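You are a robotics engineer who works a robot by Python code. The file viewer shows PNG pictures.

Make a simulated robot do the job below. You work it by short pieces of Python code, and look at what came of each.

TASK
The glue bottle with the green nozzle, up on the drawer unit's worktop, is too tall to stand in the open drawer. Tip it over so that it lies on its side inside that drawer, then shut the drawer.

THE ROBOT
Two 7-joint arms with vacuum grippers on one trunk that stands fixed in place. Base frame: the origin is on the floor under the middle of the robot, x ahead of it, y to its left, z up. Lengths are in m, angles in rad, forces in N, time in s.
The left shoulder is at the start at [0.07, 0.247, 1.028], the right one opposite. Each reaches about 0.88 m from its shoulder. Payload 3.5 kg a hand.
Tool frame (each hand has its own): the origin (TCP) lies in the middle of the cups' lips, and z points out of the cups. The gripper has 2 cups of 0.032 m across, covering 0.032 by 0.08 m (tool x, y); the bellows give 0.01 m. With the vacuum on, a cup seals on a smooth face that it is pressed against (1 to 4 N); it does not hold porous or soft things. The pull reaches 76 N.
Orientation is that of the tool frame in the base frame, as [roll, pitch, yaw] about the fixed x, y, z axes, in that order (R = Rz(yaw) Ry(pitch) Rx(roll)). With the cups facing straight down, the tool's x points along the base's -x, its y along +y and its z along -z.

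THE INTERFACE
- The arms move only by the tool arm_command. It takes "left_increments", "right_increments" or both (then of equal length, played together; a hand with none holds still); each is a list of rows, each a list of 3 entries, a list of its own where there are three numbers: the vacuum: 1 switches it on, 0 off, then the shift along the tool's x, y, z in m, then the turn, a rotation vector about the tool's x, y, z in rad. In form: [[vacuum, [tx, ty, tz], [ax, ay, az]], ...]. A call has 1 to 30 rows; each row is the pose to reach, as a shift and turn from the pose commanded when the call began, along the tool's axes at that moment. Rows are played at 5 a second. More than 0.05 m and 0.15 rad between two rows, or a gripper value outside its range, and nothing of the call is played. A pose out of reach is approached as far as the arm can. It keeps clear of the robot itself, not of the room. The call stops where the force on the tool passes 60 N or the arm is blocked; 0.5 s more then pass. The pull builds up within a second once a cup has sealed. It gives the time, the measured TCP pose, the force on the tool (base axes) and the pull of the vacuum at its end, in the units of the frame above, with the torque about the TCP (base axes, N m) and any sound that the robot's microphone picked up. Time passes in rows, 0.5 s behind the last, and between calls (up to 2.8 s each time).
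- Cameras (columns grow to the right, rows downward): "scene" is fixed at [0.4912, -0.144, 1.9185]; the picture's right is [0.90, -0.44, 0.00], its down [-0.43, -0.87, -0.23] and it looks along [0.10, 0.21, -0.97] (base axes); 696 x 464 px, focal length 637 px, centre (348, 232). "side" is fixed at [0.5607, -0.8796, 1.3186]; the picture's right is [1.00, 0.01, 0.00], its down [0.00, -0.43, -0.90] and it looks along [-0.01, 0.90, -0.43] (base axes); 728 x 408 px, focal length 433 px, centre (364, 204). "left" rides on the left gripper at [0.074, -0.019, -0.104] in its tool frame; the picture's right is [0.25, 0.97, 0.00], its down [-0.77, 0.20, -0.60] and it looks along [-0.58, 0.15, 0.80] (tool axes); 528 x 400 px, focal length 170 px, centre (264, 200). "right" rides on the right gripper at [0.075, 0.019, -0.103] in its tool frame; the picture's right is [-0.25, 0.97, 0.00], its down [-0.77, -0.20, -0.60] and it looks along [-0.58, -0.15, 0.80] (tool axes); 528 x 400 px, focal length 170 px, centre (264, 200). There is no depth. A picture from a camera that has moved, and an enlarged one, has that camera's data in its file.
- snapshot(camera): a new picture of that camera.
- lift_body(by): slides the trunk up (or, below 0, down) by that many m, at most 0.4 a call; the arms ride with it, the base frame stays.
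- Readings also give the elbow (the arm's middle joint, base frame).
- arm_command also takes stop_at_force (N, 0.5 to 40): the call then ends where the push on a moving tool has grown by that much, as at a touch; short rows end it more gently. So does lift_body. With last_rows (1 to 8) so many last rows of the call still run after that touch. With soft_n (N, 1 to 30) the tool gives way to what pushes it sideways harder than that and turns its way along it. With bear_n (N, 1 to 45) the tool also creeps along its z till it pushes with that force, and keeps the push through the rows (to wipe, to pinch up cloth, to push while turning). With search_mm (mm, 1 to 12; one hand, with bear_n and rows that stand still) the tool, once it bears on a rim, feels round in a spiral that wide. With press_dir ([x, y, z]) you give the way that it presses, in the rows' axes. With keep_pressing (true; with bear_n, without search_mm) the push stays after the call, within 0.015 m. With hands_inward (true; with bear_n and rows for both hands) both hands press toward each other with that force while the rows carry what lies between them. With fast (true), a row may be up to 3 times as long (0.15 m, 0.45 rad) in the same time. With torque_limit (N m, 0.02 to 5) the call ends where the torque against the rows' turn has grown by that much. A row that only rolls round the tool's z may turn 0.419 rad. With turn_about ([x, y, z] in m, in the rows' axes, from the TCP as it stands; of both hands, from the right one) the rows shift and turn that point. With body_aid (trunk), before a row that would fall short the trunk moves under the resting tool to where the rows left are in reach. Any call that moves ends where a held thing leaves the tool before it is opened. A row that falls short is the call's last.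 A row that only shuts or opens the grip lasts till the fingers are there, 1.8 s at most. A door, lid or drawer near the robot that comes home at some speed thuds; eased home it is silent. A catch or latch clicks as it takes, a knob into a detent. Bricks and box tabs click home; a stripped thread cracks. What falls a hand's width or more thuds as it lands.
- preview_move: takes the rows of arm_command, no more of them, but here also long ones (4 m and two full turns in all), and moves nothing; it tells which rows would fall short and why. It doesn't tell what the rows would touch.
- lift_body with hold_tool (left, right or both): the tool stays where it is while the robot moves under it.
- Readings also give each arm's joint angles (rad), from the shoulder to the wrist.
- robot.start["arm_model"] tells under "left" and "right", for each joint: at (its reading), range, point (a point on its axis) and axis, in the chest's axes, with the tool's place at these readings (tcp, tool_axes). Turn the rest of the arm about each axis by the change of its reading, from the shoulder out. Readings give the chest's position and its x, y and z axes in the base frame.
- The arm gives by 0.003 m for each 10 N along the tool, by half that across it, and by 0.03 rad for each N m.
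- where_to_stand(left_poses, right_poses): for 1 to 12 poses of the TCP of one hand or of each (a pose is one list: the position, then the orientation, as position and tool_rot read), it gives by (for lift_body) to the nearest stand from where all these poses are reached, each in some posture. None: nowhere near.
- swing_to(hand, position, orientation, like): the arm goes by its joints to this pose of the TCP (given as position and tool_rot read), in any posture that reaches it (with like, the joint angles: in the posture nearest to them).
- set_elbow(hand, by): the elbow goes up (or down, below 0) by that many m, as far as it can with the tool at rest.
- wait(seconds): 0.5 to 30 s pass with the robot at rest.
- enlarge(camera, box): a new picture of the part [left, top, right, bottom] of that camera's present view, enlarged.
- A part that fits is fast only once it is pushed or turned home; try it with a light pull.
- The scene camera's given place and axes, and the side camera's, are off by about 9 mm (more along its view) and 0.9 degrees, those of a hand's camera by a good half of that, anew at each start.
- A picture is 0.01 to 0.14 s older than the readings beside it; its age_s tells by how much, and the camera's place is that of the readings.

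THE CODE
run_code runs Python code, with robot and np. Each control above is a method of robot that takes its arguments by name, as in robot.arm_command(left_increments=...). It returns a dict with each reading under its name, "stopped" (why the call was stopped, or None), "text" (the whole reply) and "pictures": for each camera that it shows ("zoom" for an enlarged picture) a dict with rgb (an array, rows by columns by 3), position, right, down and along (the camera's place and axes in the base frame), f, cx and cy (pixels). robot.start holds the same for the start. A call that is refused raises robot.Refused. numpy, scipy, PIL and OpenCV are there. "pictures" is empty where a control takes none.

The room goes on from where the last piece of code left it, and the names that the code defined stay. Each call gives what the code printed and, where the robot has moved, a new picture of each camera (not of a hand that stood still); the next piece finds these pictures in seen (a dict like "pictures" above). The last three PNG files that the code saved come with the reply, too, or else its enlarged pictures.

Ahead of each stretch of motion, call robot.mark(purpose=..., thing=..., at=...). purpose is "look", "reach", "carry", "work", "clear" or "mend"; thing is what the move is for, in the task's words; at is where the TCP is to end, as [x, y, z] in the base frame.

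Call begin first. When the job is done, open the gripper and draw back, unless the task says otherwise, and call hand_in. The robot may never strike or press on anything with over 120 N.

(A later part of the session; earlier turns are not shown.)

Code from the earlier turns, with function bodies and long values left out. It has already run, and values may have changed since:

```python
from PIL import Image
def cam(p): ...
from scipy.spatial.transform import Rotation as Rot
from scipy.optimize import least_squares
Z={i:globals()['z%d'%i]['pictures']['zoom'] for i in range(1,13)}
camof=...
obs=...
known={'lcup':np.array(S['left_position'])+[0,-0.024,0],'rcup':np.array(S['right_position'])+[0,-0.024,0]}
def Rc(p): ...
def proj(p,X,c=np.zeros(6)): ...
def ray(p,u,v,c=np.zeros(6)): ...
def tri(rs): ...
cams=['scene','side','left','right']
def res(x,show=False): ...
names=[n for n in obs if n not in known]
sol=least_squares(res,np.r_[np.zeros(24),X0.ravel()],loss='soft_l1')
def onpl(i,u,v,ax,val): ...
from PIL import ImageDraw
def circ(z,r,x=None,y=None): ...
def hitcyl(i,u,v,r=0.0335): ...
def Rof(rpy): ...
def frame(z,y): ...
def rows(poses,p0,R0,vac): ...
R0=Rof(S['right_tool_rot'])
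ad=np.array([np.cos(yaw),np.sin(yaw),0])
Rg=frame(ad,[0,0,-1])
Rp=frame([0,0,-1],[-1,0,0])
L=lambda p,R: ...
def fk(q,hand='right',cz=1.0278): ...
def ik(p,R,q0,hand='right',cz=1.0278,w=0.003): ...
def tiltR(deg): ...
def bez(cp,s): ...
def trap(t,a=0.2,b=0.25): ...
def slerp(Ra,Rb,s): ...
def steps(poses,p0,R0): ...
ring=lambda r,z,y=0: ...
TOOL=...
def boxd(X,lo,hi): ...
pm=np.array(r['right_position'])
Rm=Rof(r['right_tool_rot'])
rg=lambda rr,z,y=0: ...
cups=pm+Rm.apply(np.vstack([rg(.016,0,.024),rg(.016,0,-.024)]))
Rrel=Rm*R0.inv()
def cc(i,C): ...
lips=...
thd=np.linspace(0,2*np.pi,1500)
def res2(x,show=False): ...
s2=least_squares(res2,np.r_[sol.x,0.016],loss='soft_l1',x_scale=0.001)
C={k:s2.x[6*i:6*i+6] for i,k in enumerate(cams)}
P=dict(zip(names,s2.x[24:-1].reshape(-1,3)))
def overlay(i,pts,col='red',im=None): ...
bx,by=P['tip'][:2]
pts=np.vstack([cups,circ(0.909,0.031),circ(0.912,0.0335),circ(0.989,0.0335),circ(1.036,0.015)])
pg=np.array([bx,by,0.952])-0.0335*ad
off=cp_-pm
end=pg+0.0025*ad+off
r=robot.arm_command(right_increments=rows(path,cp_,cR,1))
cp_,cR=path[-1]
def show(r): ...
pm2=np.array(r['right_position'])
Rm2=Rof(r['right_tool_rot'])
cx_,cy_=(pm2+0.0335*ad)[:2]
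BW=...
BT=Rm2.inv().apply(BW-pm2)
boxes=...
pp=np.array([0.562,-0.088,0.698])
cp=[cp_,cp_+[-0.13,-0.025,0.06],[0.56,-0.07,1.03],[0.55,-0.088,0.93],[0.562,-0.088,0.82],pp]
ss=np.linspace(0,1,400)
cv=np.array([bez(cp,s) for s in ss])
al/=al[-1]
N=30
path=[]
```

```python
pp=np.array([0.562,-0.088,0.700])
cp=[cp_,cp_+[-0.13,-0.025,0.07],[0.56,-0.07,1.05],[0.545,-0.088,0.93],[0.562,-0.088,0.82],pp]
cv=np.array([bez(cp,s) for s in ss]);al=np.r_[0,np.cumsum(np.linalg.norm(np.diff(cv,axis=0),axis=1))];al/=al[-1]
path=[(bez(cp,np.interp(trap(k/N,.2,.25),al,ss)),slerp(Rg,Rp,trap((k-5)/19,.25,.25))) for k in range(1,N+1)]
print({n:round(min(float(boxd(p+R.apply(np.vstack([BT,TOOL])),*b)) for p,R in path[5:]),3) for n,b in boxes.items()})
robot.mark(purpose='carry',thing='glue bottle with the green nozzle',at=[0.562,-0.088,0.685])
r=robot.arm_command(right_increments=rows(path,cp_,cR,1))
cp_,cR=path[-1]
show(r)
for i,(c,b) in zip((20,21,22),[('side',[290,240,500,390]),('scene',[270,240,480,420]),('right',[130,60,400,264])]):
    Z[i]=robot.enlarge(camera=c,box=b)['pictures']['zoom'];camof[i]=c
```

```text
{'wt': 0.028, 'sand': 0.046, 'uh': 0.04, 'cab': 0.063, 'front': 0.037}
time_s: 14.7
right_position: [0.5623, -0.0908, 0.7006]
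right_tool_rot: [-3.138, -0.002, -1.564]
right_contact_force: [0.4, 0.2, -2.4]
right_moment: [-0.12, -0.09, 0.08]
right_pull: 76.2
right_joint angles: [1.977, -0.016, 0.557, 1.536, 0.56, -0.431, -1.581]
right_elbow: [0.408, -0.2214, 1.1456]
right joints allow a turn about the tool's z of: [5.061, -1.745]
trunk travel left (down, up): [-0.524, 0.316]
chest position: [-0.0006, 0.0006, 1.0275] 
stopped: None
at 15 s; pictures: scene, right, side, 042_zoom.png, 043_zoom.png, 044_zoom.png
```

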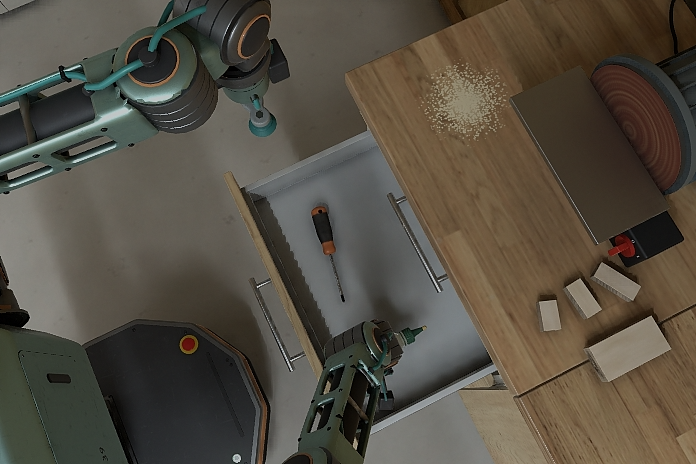

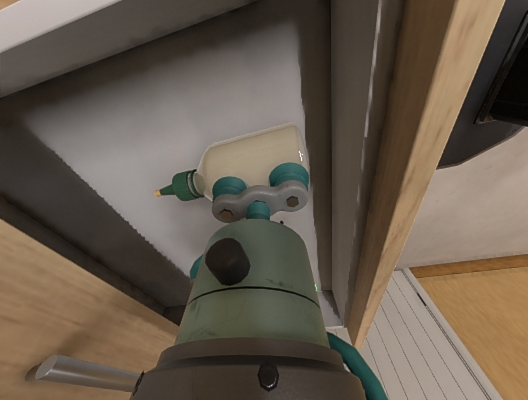

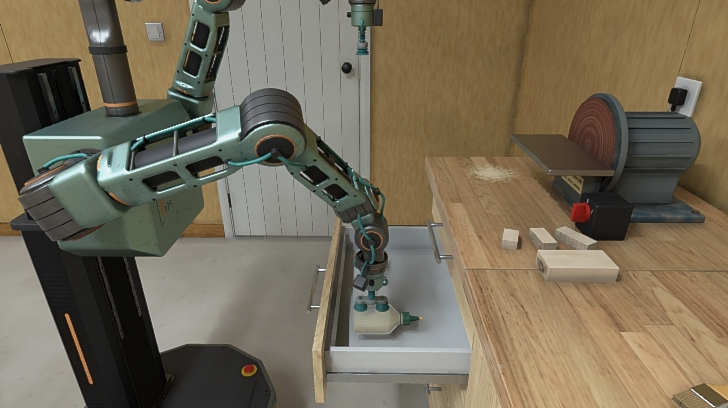

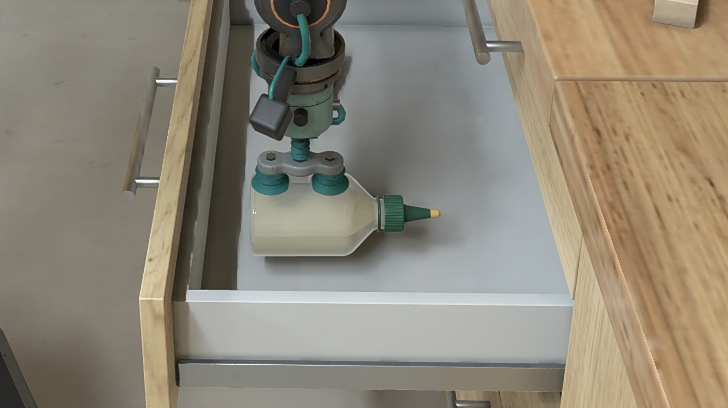

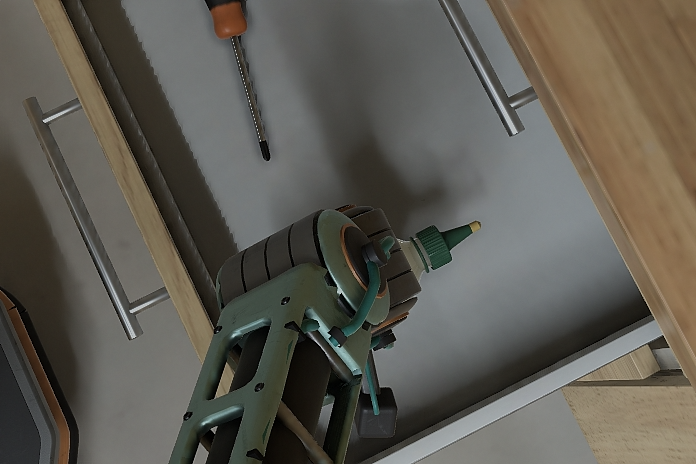

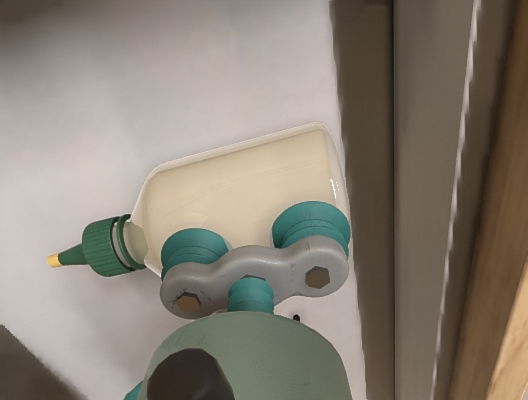

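```python
path=[(cp_-[0,0,d],Rp) for d in [0.004,0.008,0.0105]+list(np.arange(0.0125,0.028,0.002))]
r=robot.arm_command(right_increments=rows(path,cp_,cR,1),stop_at_force=3.0)
show(r)
for i,(c,b) in zip((20,22),[('side',[290,240,500,390]),('right',[130,60,400,264])]):
    Z[i]=robot.enlarge(camera=c,box=b)['pictures']['zoom'];camof[i]=c
```

```text
time_s: 16.9
right_position: [0.563, -0.089, 0.684]
right_tool_rot: [-3.138, -0.002, -1.564]
right_contact_force: [0.5, -0.3, -2.3]
right_moment: [-0.12, -0.1, 0.03]
right_pull: 75.6
right_joint angles: [1.941, -0.026, 0.543, 1.513, 0.546, -0.415, -1.581]
right_elbow: [0.4135, -0.2212, 1.1337]
right joints allow a turn about the tool's z of: [5.061, -1.745]
trunk travel left (down, up): [-0.524, 0.316]
chest position: [-0.0006, 0.0006, 1.0274]
stopped in row 9 (right hand): the force on the tool changed by as much as was asked; the commanded pose now lies on the row's line, as far along as the tool got 
stopped: stopped in row 9 (right hand): the force on the tool changed by as much as was asked; the commanded pose now lies on the row's line, as far along as the tool got
at 17 s; pictures: scene, right, side, 047_zoom.png, 048_zoom.png
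```

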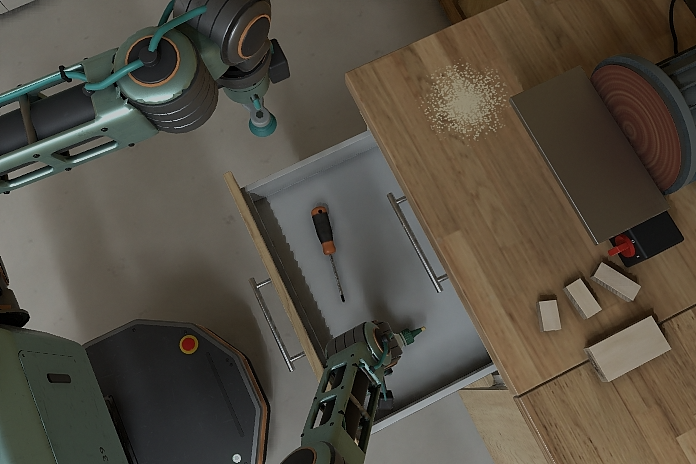

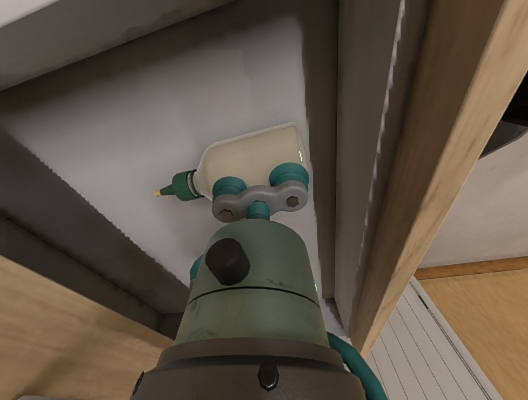

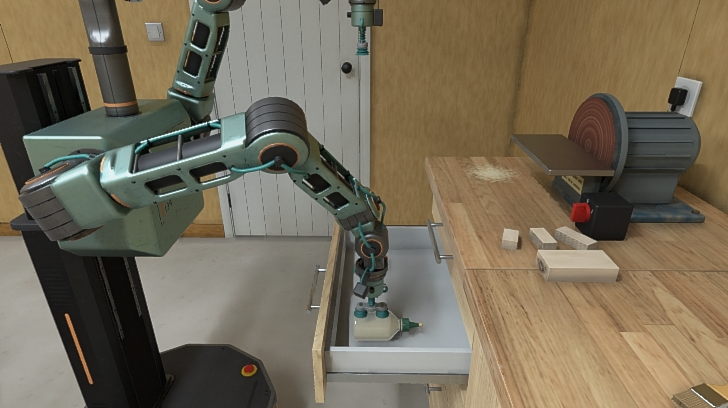

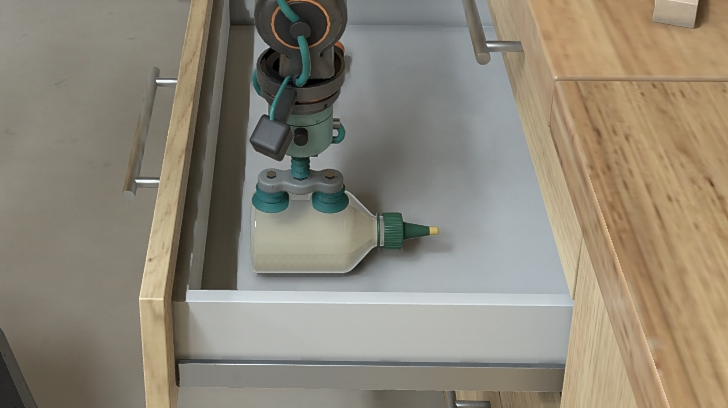

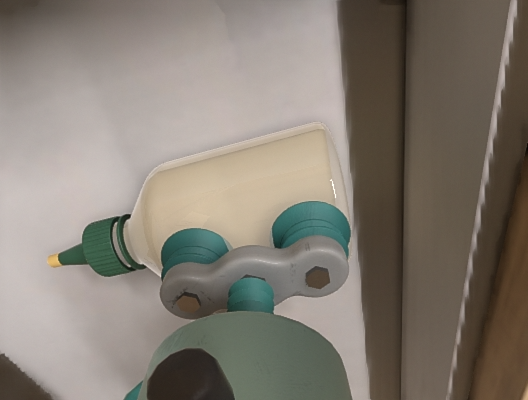

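```python
cp_=np.array([0.562,-0.088,0.684]);cR=Rp
def mkpush(y,tilt,z=0.675,yawd=0):
    Rt=Rot.from_euler('z',np.radians(yawd))*tiltR(tilt)
    reach=(Rt.apply(TOOL[:32]))[:,0].max()
    e=np.array([0.451-reach-0.015,y,z])
    cp=[cp_,cp_+[0,0,0.11],[0.50,y,0.82],[e[0]-0.02,y,0.84],[e[0]-0.025,y,0.72],e]
    cv=np.array([bez(cp,s) for s in ss]);al=np.r_[0,np.cumsum(np.linalg.norm(np.diff(cv,axis=0),axis=1))];al/=al[-1]
    N=16
    path=[(bez(cp,np.interp(trap(k/N,.25,.25),al,ss)),slerp(Rp,Rt,trap((k-3)/13,.25,.25))) for k in range(1,N+1)]
    return path,[(e+[d,0,0],Rt) for d in np.linspace(0.03,0.32,10)]
for tilt in (25,35,45,55):
  for y in (-0.10,-0.15,-0.2):
    a,b=mkpush(y,tilt)
    print(tilt,y,round(min(float(boxd(p+R.apply(TOOL),*boxes['front'])) for p,R in a),3),robot.preview_move(right_increments=rows(a+b,cp_,cR,0))['text'][:200])
```

```text
25 -0.1 0.013 right hand would fall short: row 12, 13, 14, 15, 16, 17, 18, 19 (row 12: the arm would meet the robot's body; short by 0.018 m and 0.07 rad; another posture of the arm reaches the last pose; with body
25 -0.15 0.013 right hand would fall short: row 11, 12, 13, 14, 15, 16, 17, 18, 19 (row 11: the arm would meet the robot's body; short by 0.01 m and 0.035 rad; another posture of the arm reaches the last pose; with 
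25 -0.2 0.013 right hand would fall short: row 11, 12, 13, 14, 15, 16, 17, 18, 19 (row 11: joint 4 at its end (1 is at the shoulder); short by 0.029 m and 0.122 rad; another posture of the arm reaches the last pose
35 -0.1 0.013 right hand would fall short: row 13, 14, 15, 16, 17 (row 13: joint 2, 5 at its end (1 is at the shoulder); short by 0.006 m and 0.035 rad; another posture of the arm reaches the last pose; with body_a
35 -0.15 0.013 right hand would fall short: row 12, 13, 14, 15, 16, 17, 18 (row 12: the arm would meet the robot's body; short by 0.022 m and 0.07 rad; another posture of the arm reaches the last pose; with body_aid
35 -0.2 0.013 right hand would fall short: row 11, 12, 13, 14, 15, 16, 17 (row 11: joint 4 at its end (1 is at the shoulder); short by 0.02 m and 0.07 rad; another posture of the arm reaches the last pose; with bod
45 -0.1 0.013 every row is in reach
45 -0.15 0.013 every row is in reach
45 -0.2 0.013 right hand would fall short: row 11, 12, 13, 14 (row 11: joint 4 at its end (1 is at the shoulder); short by 0.008 m and 0.017 rad; another posture of the arm reaches the last pose; with body_aid the 
55 -0.1 0.013 every row is in reach
55 -0.15 0.013 every row is in reach
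55 -0.2 0.013 every row is in reach
at 17 s; pictures: scene, side
```

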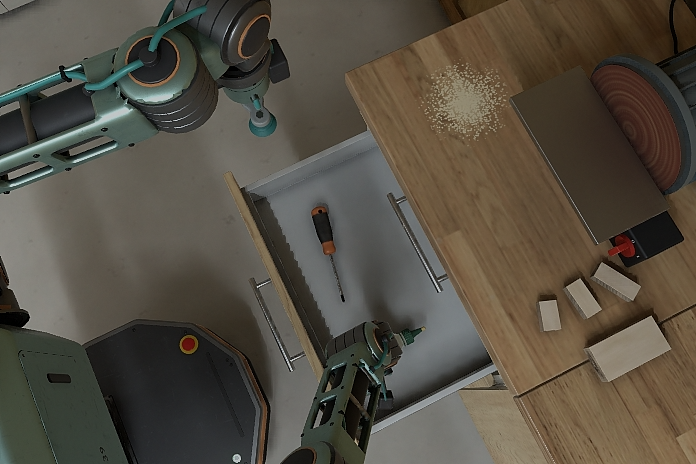

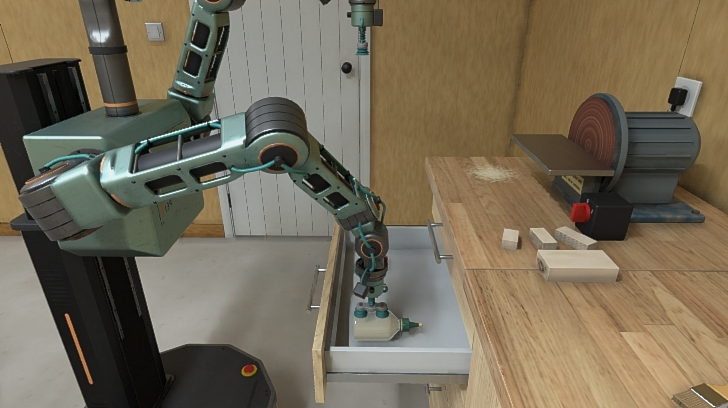

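```python
robot.mark(purpose='clear',thing='glue bottle with the green nozzle',at=[0.562,-0.088,0.683])
e=cp_-[0,0,0.0012]
r=robot.arm_command(right_increments=rows([(e,Rp)]*2,cp_,cR,[1,0]))
cp_=e
show(r)
a,b=mkpush(-0.10,45,z=0.66)
pv=robot.preview_move(right_increments=rows(a+b,cp_,cR,0))['text'];print(pv,steps(a,cp_,cR),[round(float(boxd(p+R.apply(TOOL),*boxes['front'])),3) for p,R in a])
if r['right_pull']<2 and 'every row' in pv:
    robot.mark(purpose='reach',thing='drawer',at=a[-1][0].tolist())
    r=robot.arm_command(right_increments=rows(a,cp_,cR,0))
    cp_,cR=a[-1];show(r);print(cp_)
    for i,(c,b) in zip((20,21),[('side',[230,230,500,400]),('scene',[220,230,480,440])]):
        Z[i]=robot.enlarge(camera=c,box=b)['pictures']['zoom'];camof[i]=c
```

```text
time_s: 17.7
right_position: [0.5626, -0.0892, 0.681]
right_tool_rot: [-3.14, -0.001, -1.572]
right_contact_force: [-0.6, -0.6, -0.1]
right_moment: [-0.04, -0.02, 0.01]
right_pull: 0.1
right_joint angles: [1.937, -0.028, 0.543, 1.51, 0.548, -0.414, -1.574]
right_elbow: [0.414, -0.2233, 1.1294]
right joints allow a turn about the tool's z of: [5.061, -1.745]
trunk travel left (down, up): [-0.524, 0.316]
chest position: [-0.0003, 0.0004, 1.0274] 
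stopped: None
every row is in reach (np.float64(0.028776130217106767), 0.08055365778435378) [0.04, 0.04, 0.037, 0.035, 0.044, 0.058, 0.066, 0.07, 0.068, 0.058, 0.043, 0.025, 0.018, 0.016, 0.014, 0.013]
time_s: 21.4
right_position: [0.4081, -0.1024, 0.6587]
right_tool_rot: [-2.355, -0.003, -1.565]
right_contact_force: [0.1, 0.4, 0.0]
right_moment: [-0.02, -0.02, 0.0]
right_pull: 0.0
right_joint angles: [1.716, -0.414, 0.534, 2.257, 1.421, 0.901, -0.23]
right_elbow: [0.3924, -0.0899, 1.0473]
right joints allow a turn about the tool's z of: [3.142, -2.618]
trunk travel left (down, up): [-0.524, 0.316]
chest position: [0.0003, 0.0006, 1.0278] 
stopped: None
[ 0.40771573 -0.1         0.66      ]
at 21 s; pictures: scene, right, side, 066_zoom.png, 067_zoom.png
```

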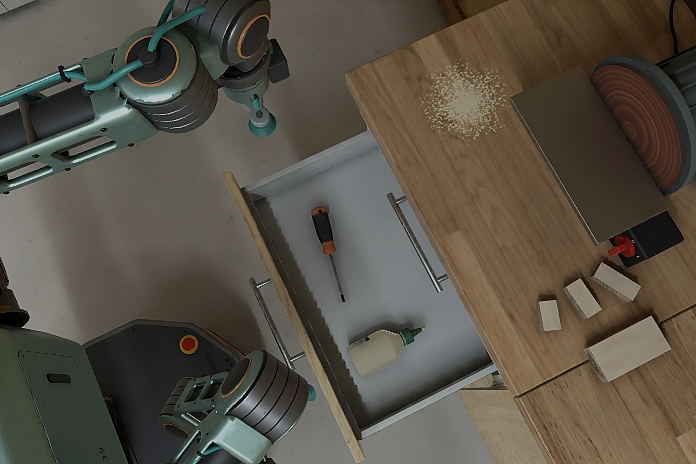

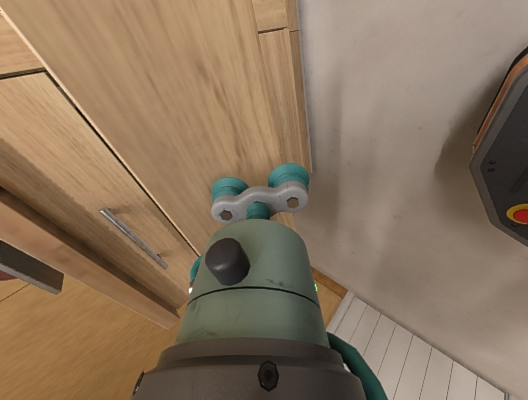

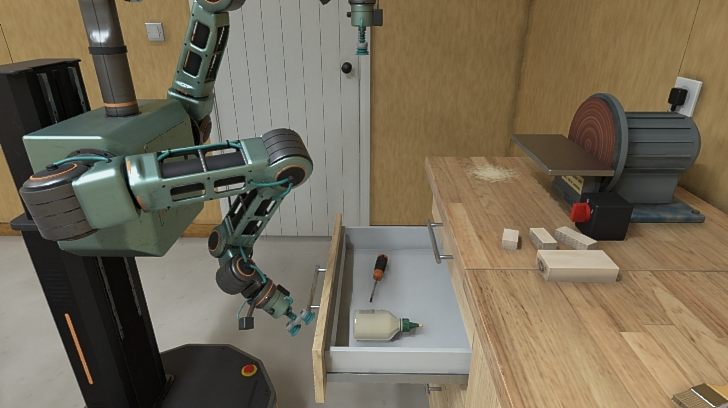

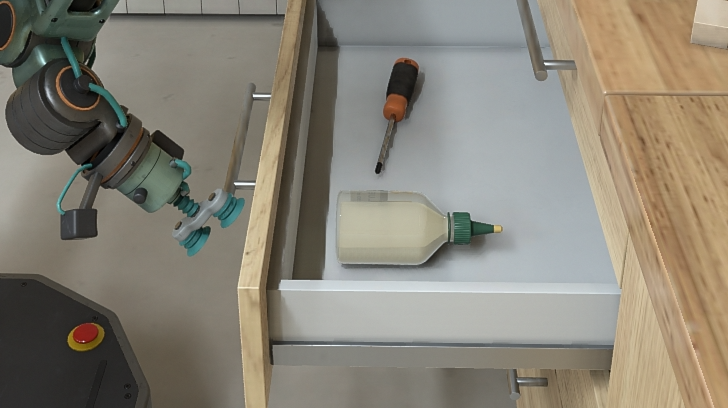

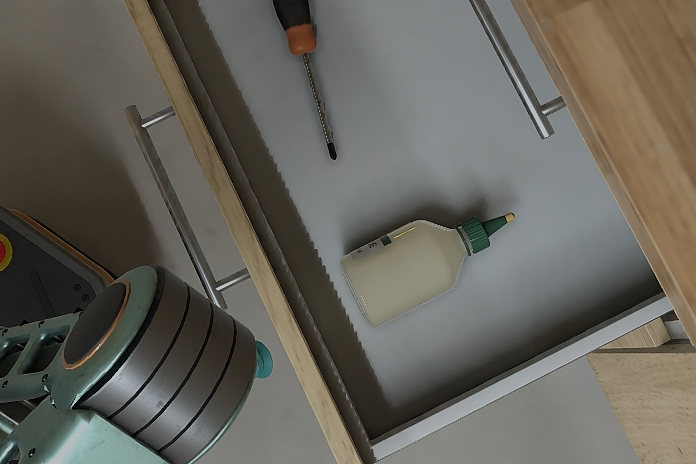

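```python
e=np.array([0.70,-0.10,0.66])
path=[(cp_+(e-cp_)*trap(k/30,.35,.15),cR) for k in range(1,31)]
pv=robot.preview_move(right_increments=rows(path,cp_,cR,0))['text'];print(pv)
if 'every row' in pv:
    robot.mark(purpose='work',thing='drawer',at=[0.722,-0.10,0.66])
    r=robot.arm_command(right_increments=rows(path,cp_,cR,0))
    cp_=e;show(r)
    Z[20]=robot.enlarge(camera='side',box=[330,220,560,400])['pictures']['zoom']
```

```text
every row is in reach
time_s: 27.6
right_position: [0.6989, -0.1008, 0.6599]
right_tool_rot: [-2.35, 0.0, -1.566]
right_contact_force: [-3.6, 1.0, 0.1]
right_moment: [-0.03, -0.16, 0.04]
right_pull: 0.2
right_joint angles: [1.773, -0.066, 0.429, 1.393, 0.424, 0.429, -1.585]
right_elbow: [0.4241, -0.2063, 1.0723]
right joints allow a turn about the tool's z of: [6.283, -1.745]
trunk travel left (down, up): [-0.524, 0.316]
chest position: [0.0001, 0.0005, 1.0282] 
stopped: None
at 28 s; pictures: scene, right, side, 071_zoom.png
```

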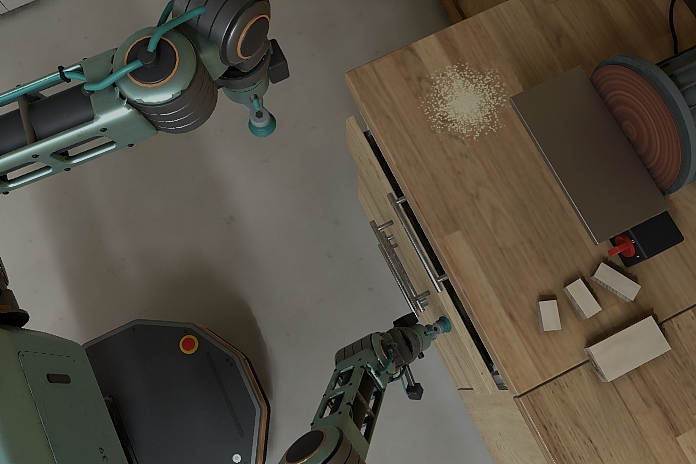

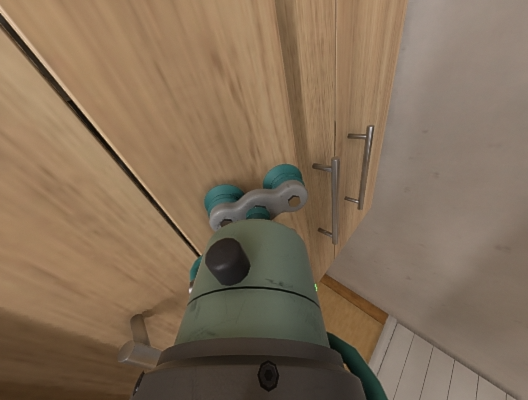

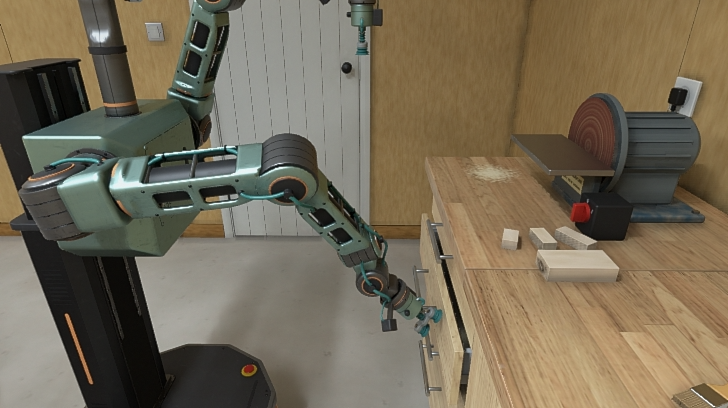

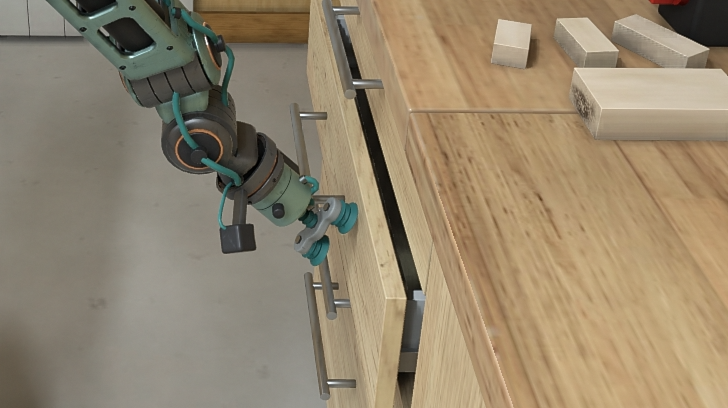

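```python
print(np.round(onpl(20,294,106,1,0.152),4),np.round(onpl(20,386,298,1,-0.2445),4),np.round(onpl(20,309,275,1,0.152),4))
path=[(cp_+[d,0,0],cR) for d in [0.003,0.008,0.013,0.018,0.022]+list(np.arange(0.025,0.047,0.003))]
r=robot.arm_command(right_increments=rows(path,cp_,cR,0),stop_at_force=11)
show(r)
Z[20]=robot.enlarge(camera='side',box=[330,220,560,400])['pictures']['zoom']
Z[21]=robot.enlarge(camera='scene',box=[320,100,540,400])['pictures']['zoom']
```

```text
[0.6814 0.152  0.6517] [ 0.7191 -0.2445  0.7199] [0.7136 0.152  0.3835]
time_s: 30.1
right_position: [0.7271, -0.1012, 0.6583]
right_tool_rot: [-2.35, 0.003, -1.565]
right_contact_force: [-2.2, 0.4, -0.6]
right_moment: [-0.01, -0.08, 0.0]
right_pull: 0.1
right_joint angles: [1.733, -0.084, 0.408, 1.258, 0.393, 0.34, -1.618]
right_elbow: [0.4253, -0.2051, 1.0565]
right joints allow a turn about the tool's z of: [6.283, -1.745]
trunk travel left (down, up): [-0.524, 0.316]
chest position: [0.0003, 0.0005, 1.0282]
heard: click
stopped in row 10 (right hand): the force on the tool changed by as much as was asked; the commanded pose now lies on the row's line, as far along as the tool got 
stopped: stopped in row 10 (right hand): the force on the tool changed by as much as was asked; the commanded pose now lies on the row's line, as far along as the tool got
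at 30 s; pictures: scene, right, side, 074_zoom.png, 075_zoom.png
```

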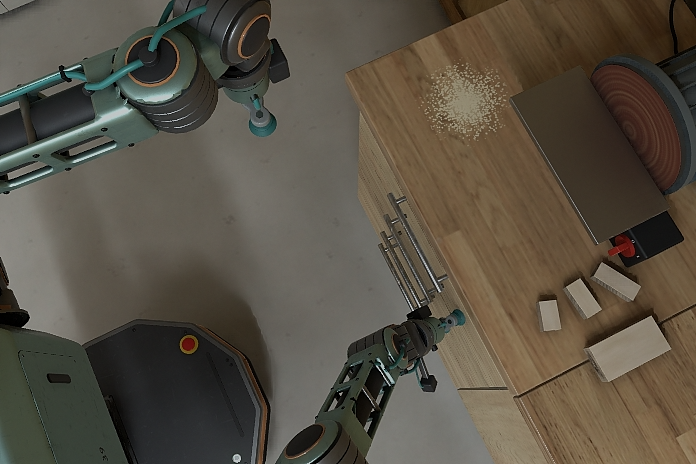

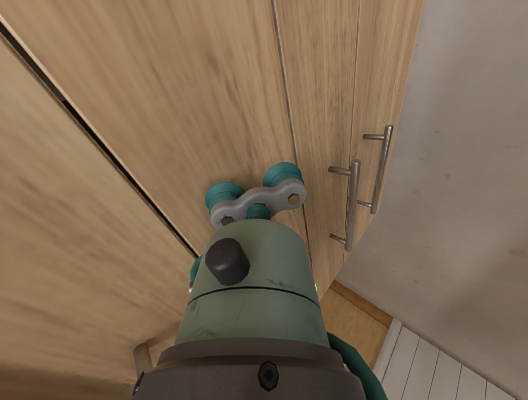

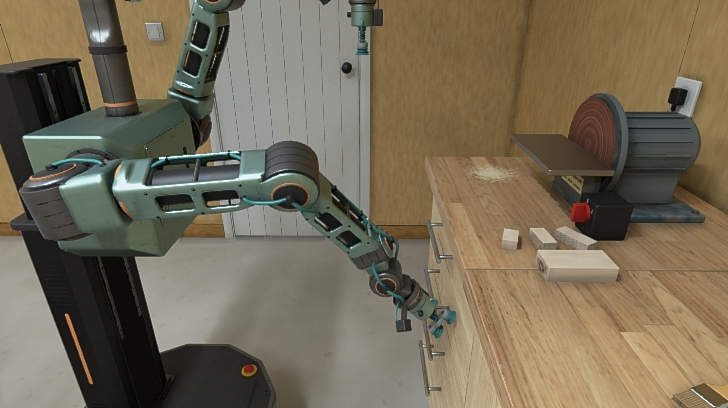

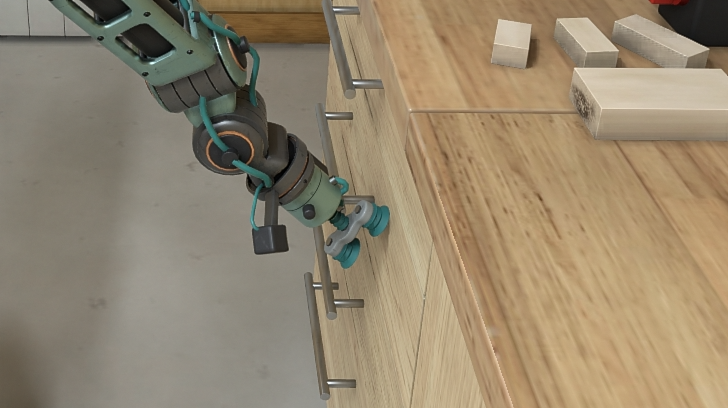

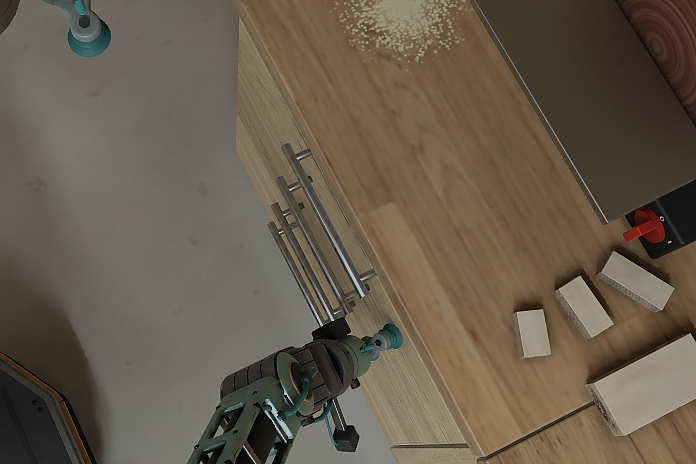

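```python
cp_=np.array([0.7275,-0.10,0.66]);e=cp_+[-0.15,-0.02,0.06]
robot.mark(purpose='clear',thing='drawer',at=e.tolist())
path=[(cp_+(e-cp_)*trap(k/8,.35,.35),cR) for k in range(1,9)]
r=robot.arm_command(right_increments=rows(path,cp_,cR,0));cp_=e
show(r)
Z[20]=robot.enlarge(camera='side',box=[330,220,560,400])['pictures']['zoom']
print(np.round(onpl(20,320,106,1,0.152),4))
```

```text
time_s: 32.2
right_position: [0.5779, -0.1203, 0.7192]
right_tool_rot: [-2.352, 0.003, -1.567]
right_contact_force: [-0.4, -0.4, 0.2]
right_moment: [0.03, -0.05, -0.01]
right_pull: 0.2
right_joint angles: [2.018, -0.016, 0.494, 1.965, 0.611, 0.679, -1.319]
right_elbow: [0.4042, -0.2273, 1.1573]
right joints allow a turn about the tool's z of: [5.061, -1.571]
trunk travel left (down, up): [-0.524, 0.316]
chest position: [0.0004, 0.0005, 1.0283] 
stopped: None
[0.7133 0.152  0.6519]
at 32 s; pictures: scene, right, side, 078_zoom.png
```

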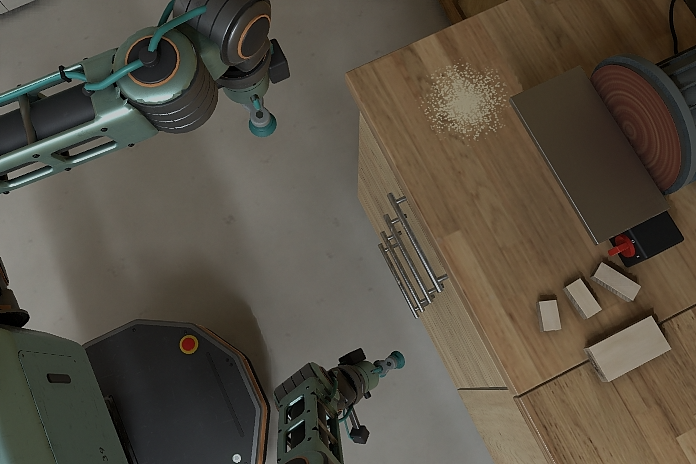

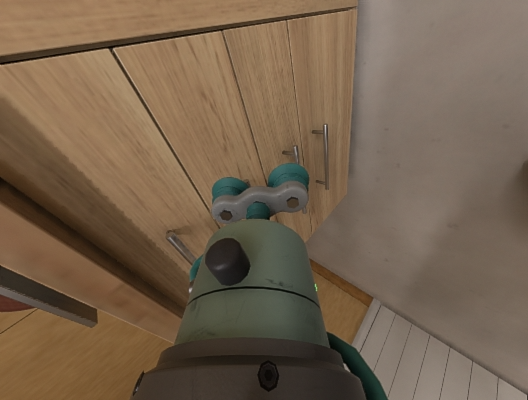

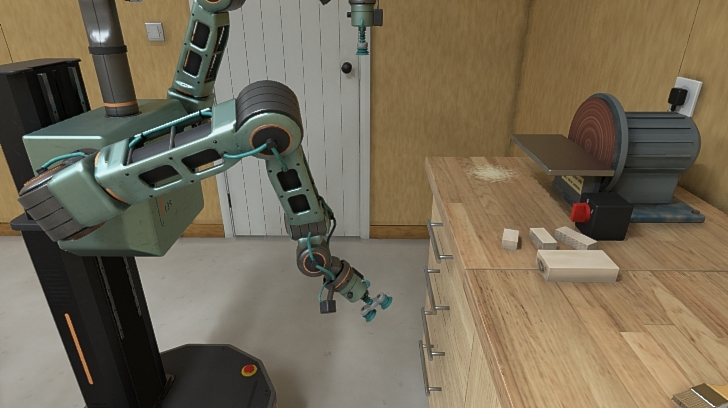

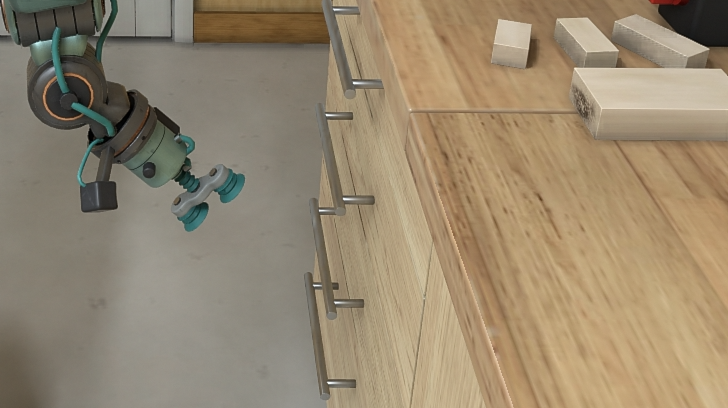

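Request:
hand_in()

```text
Handed in.
```

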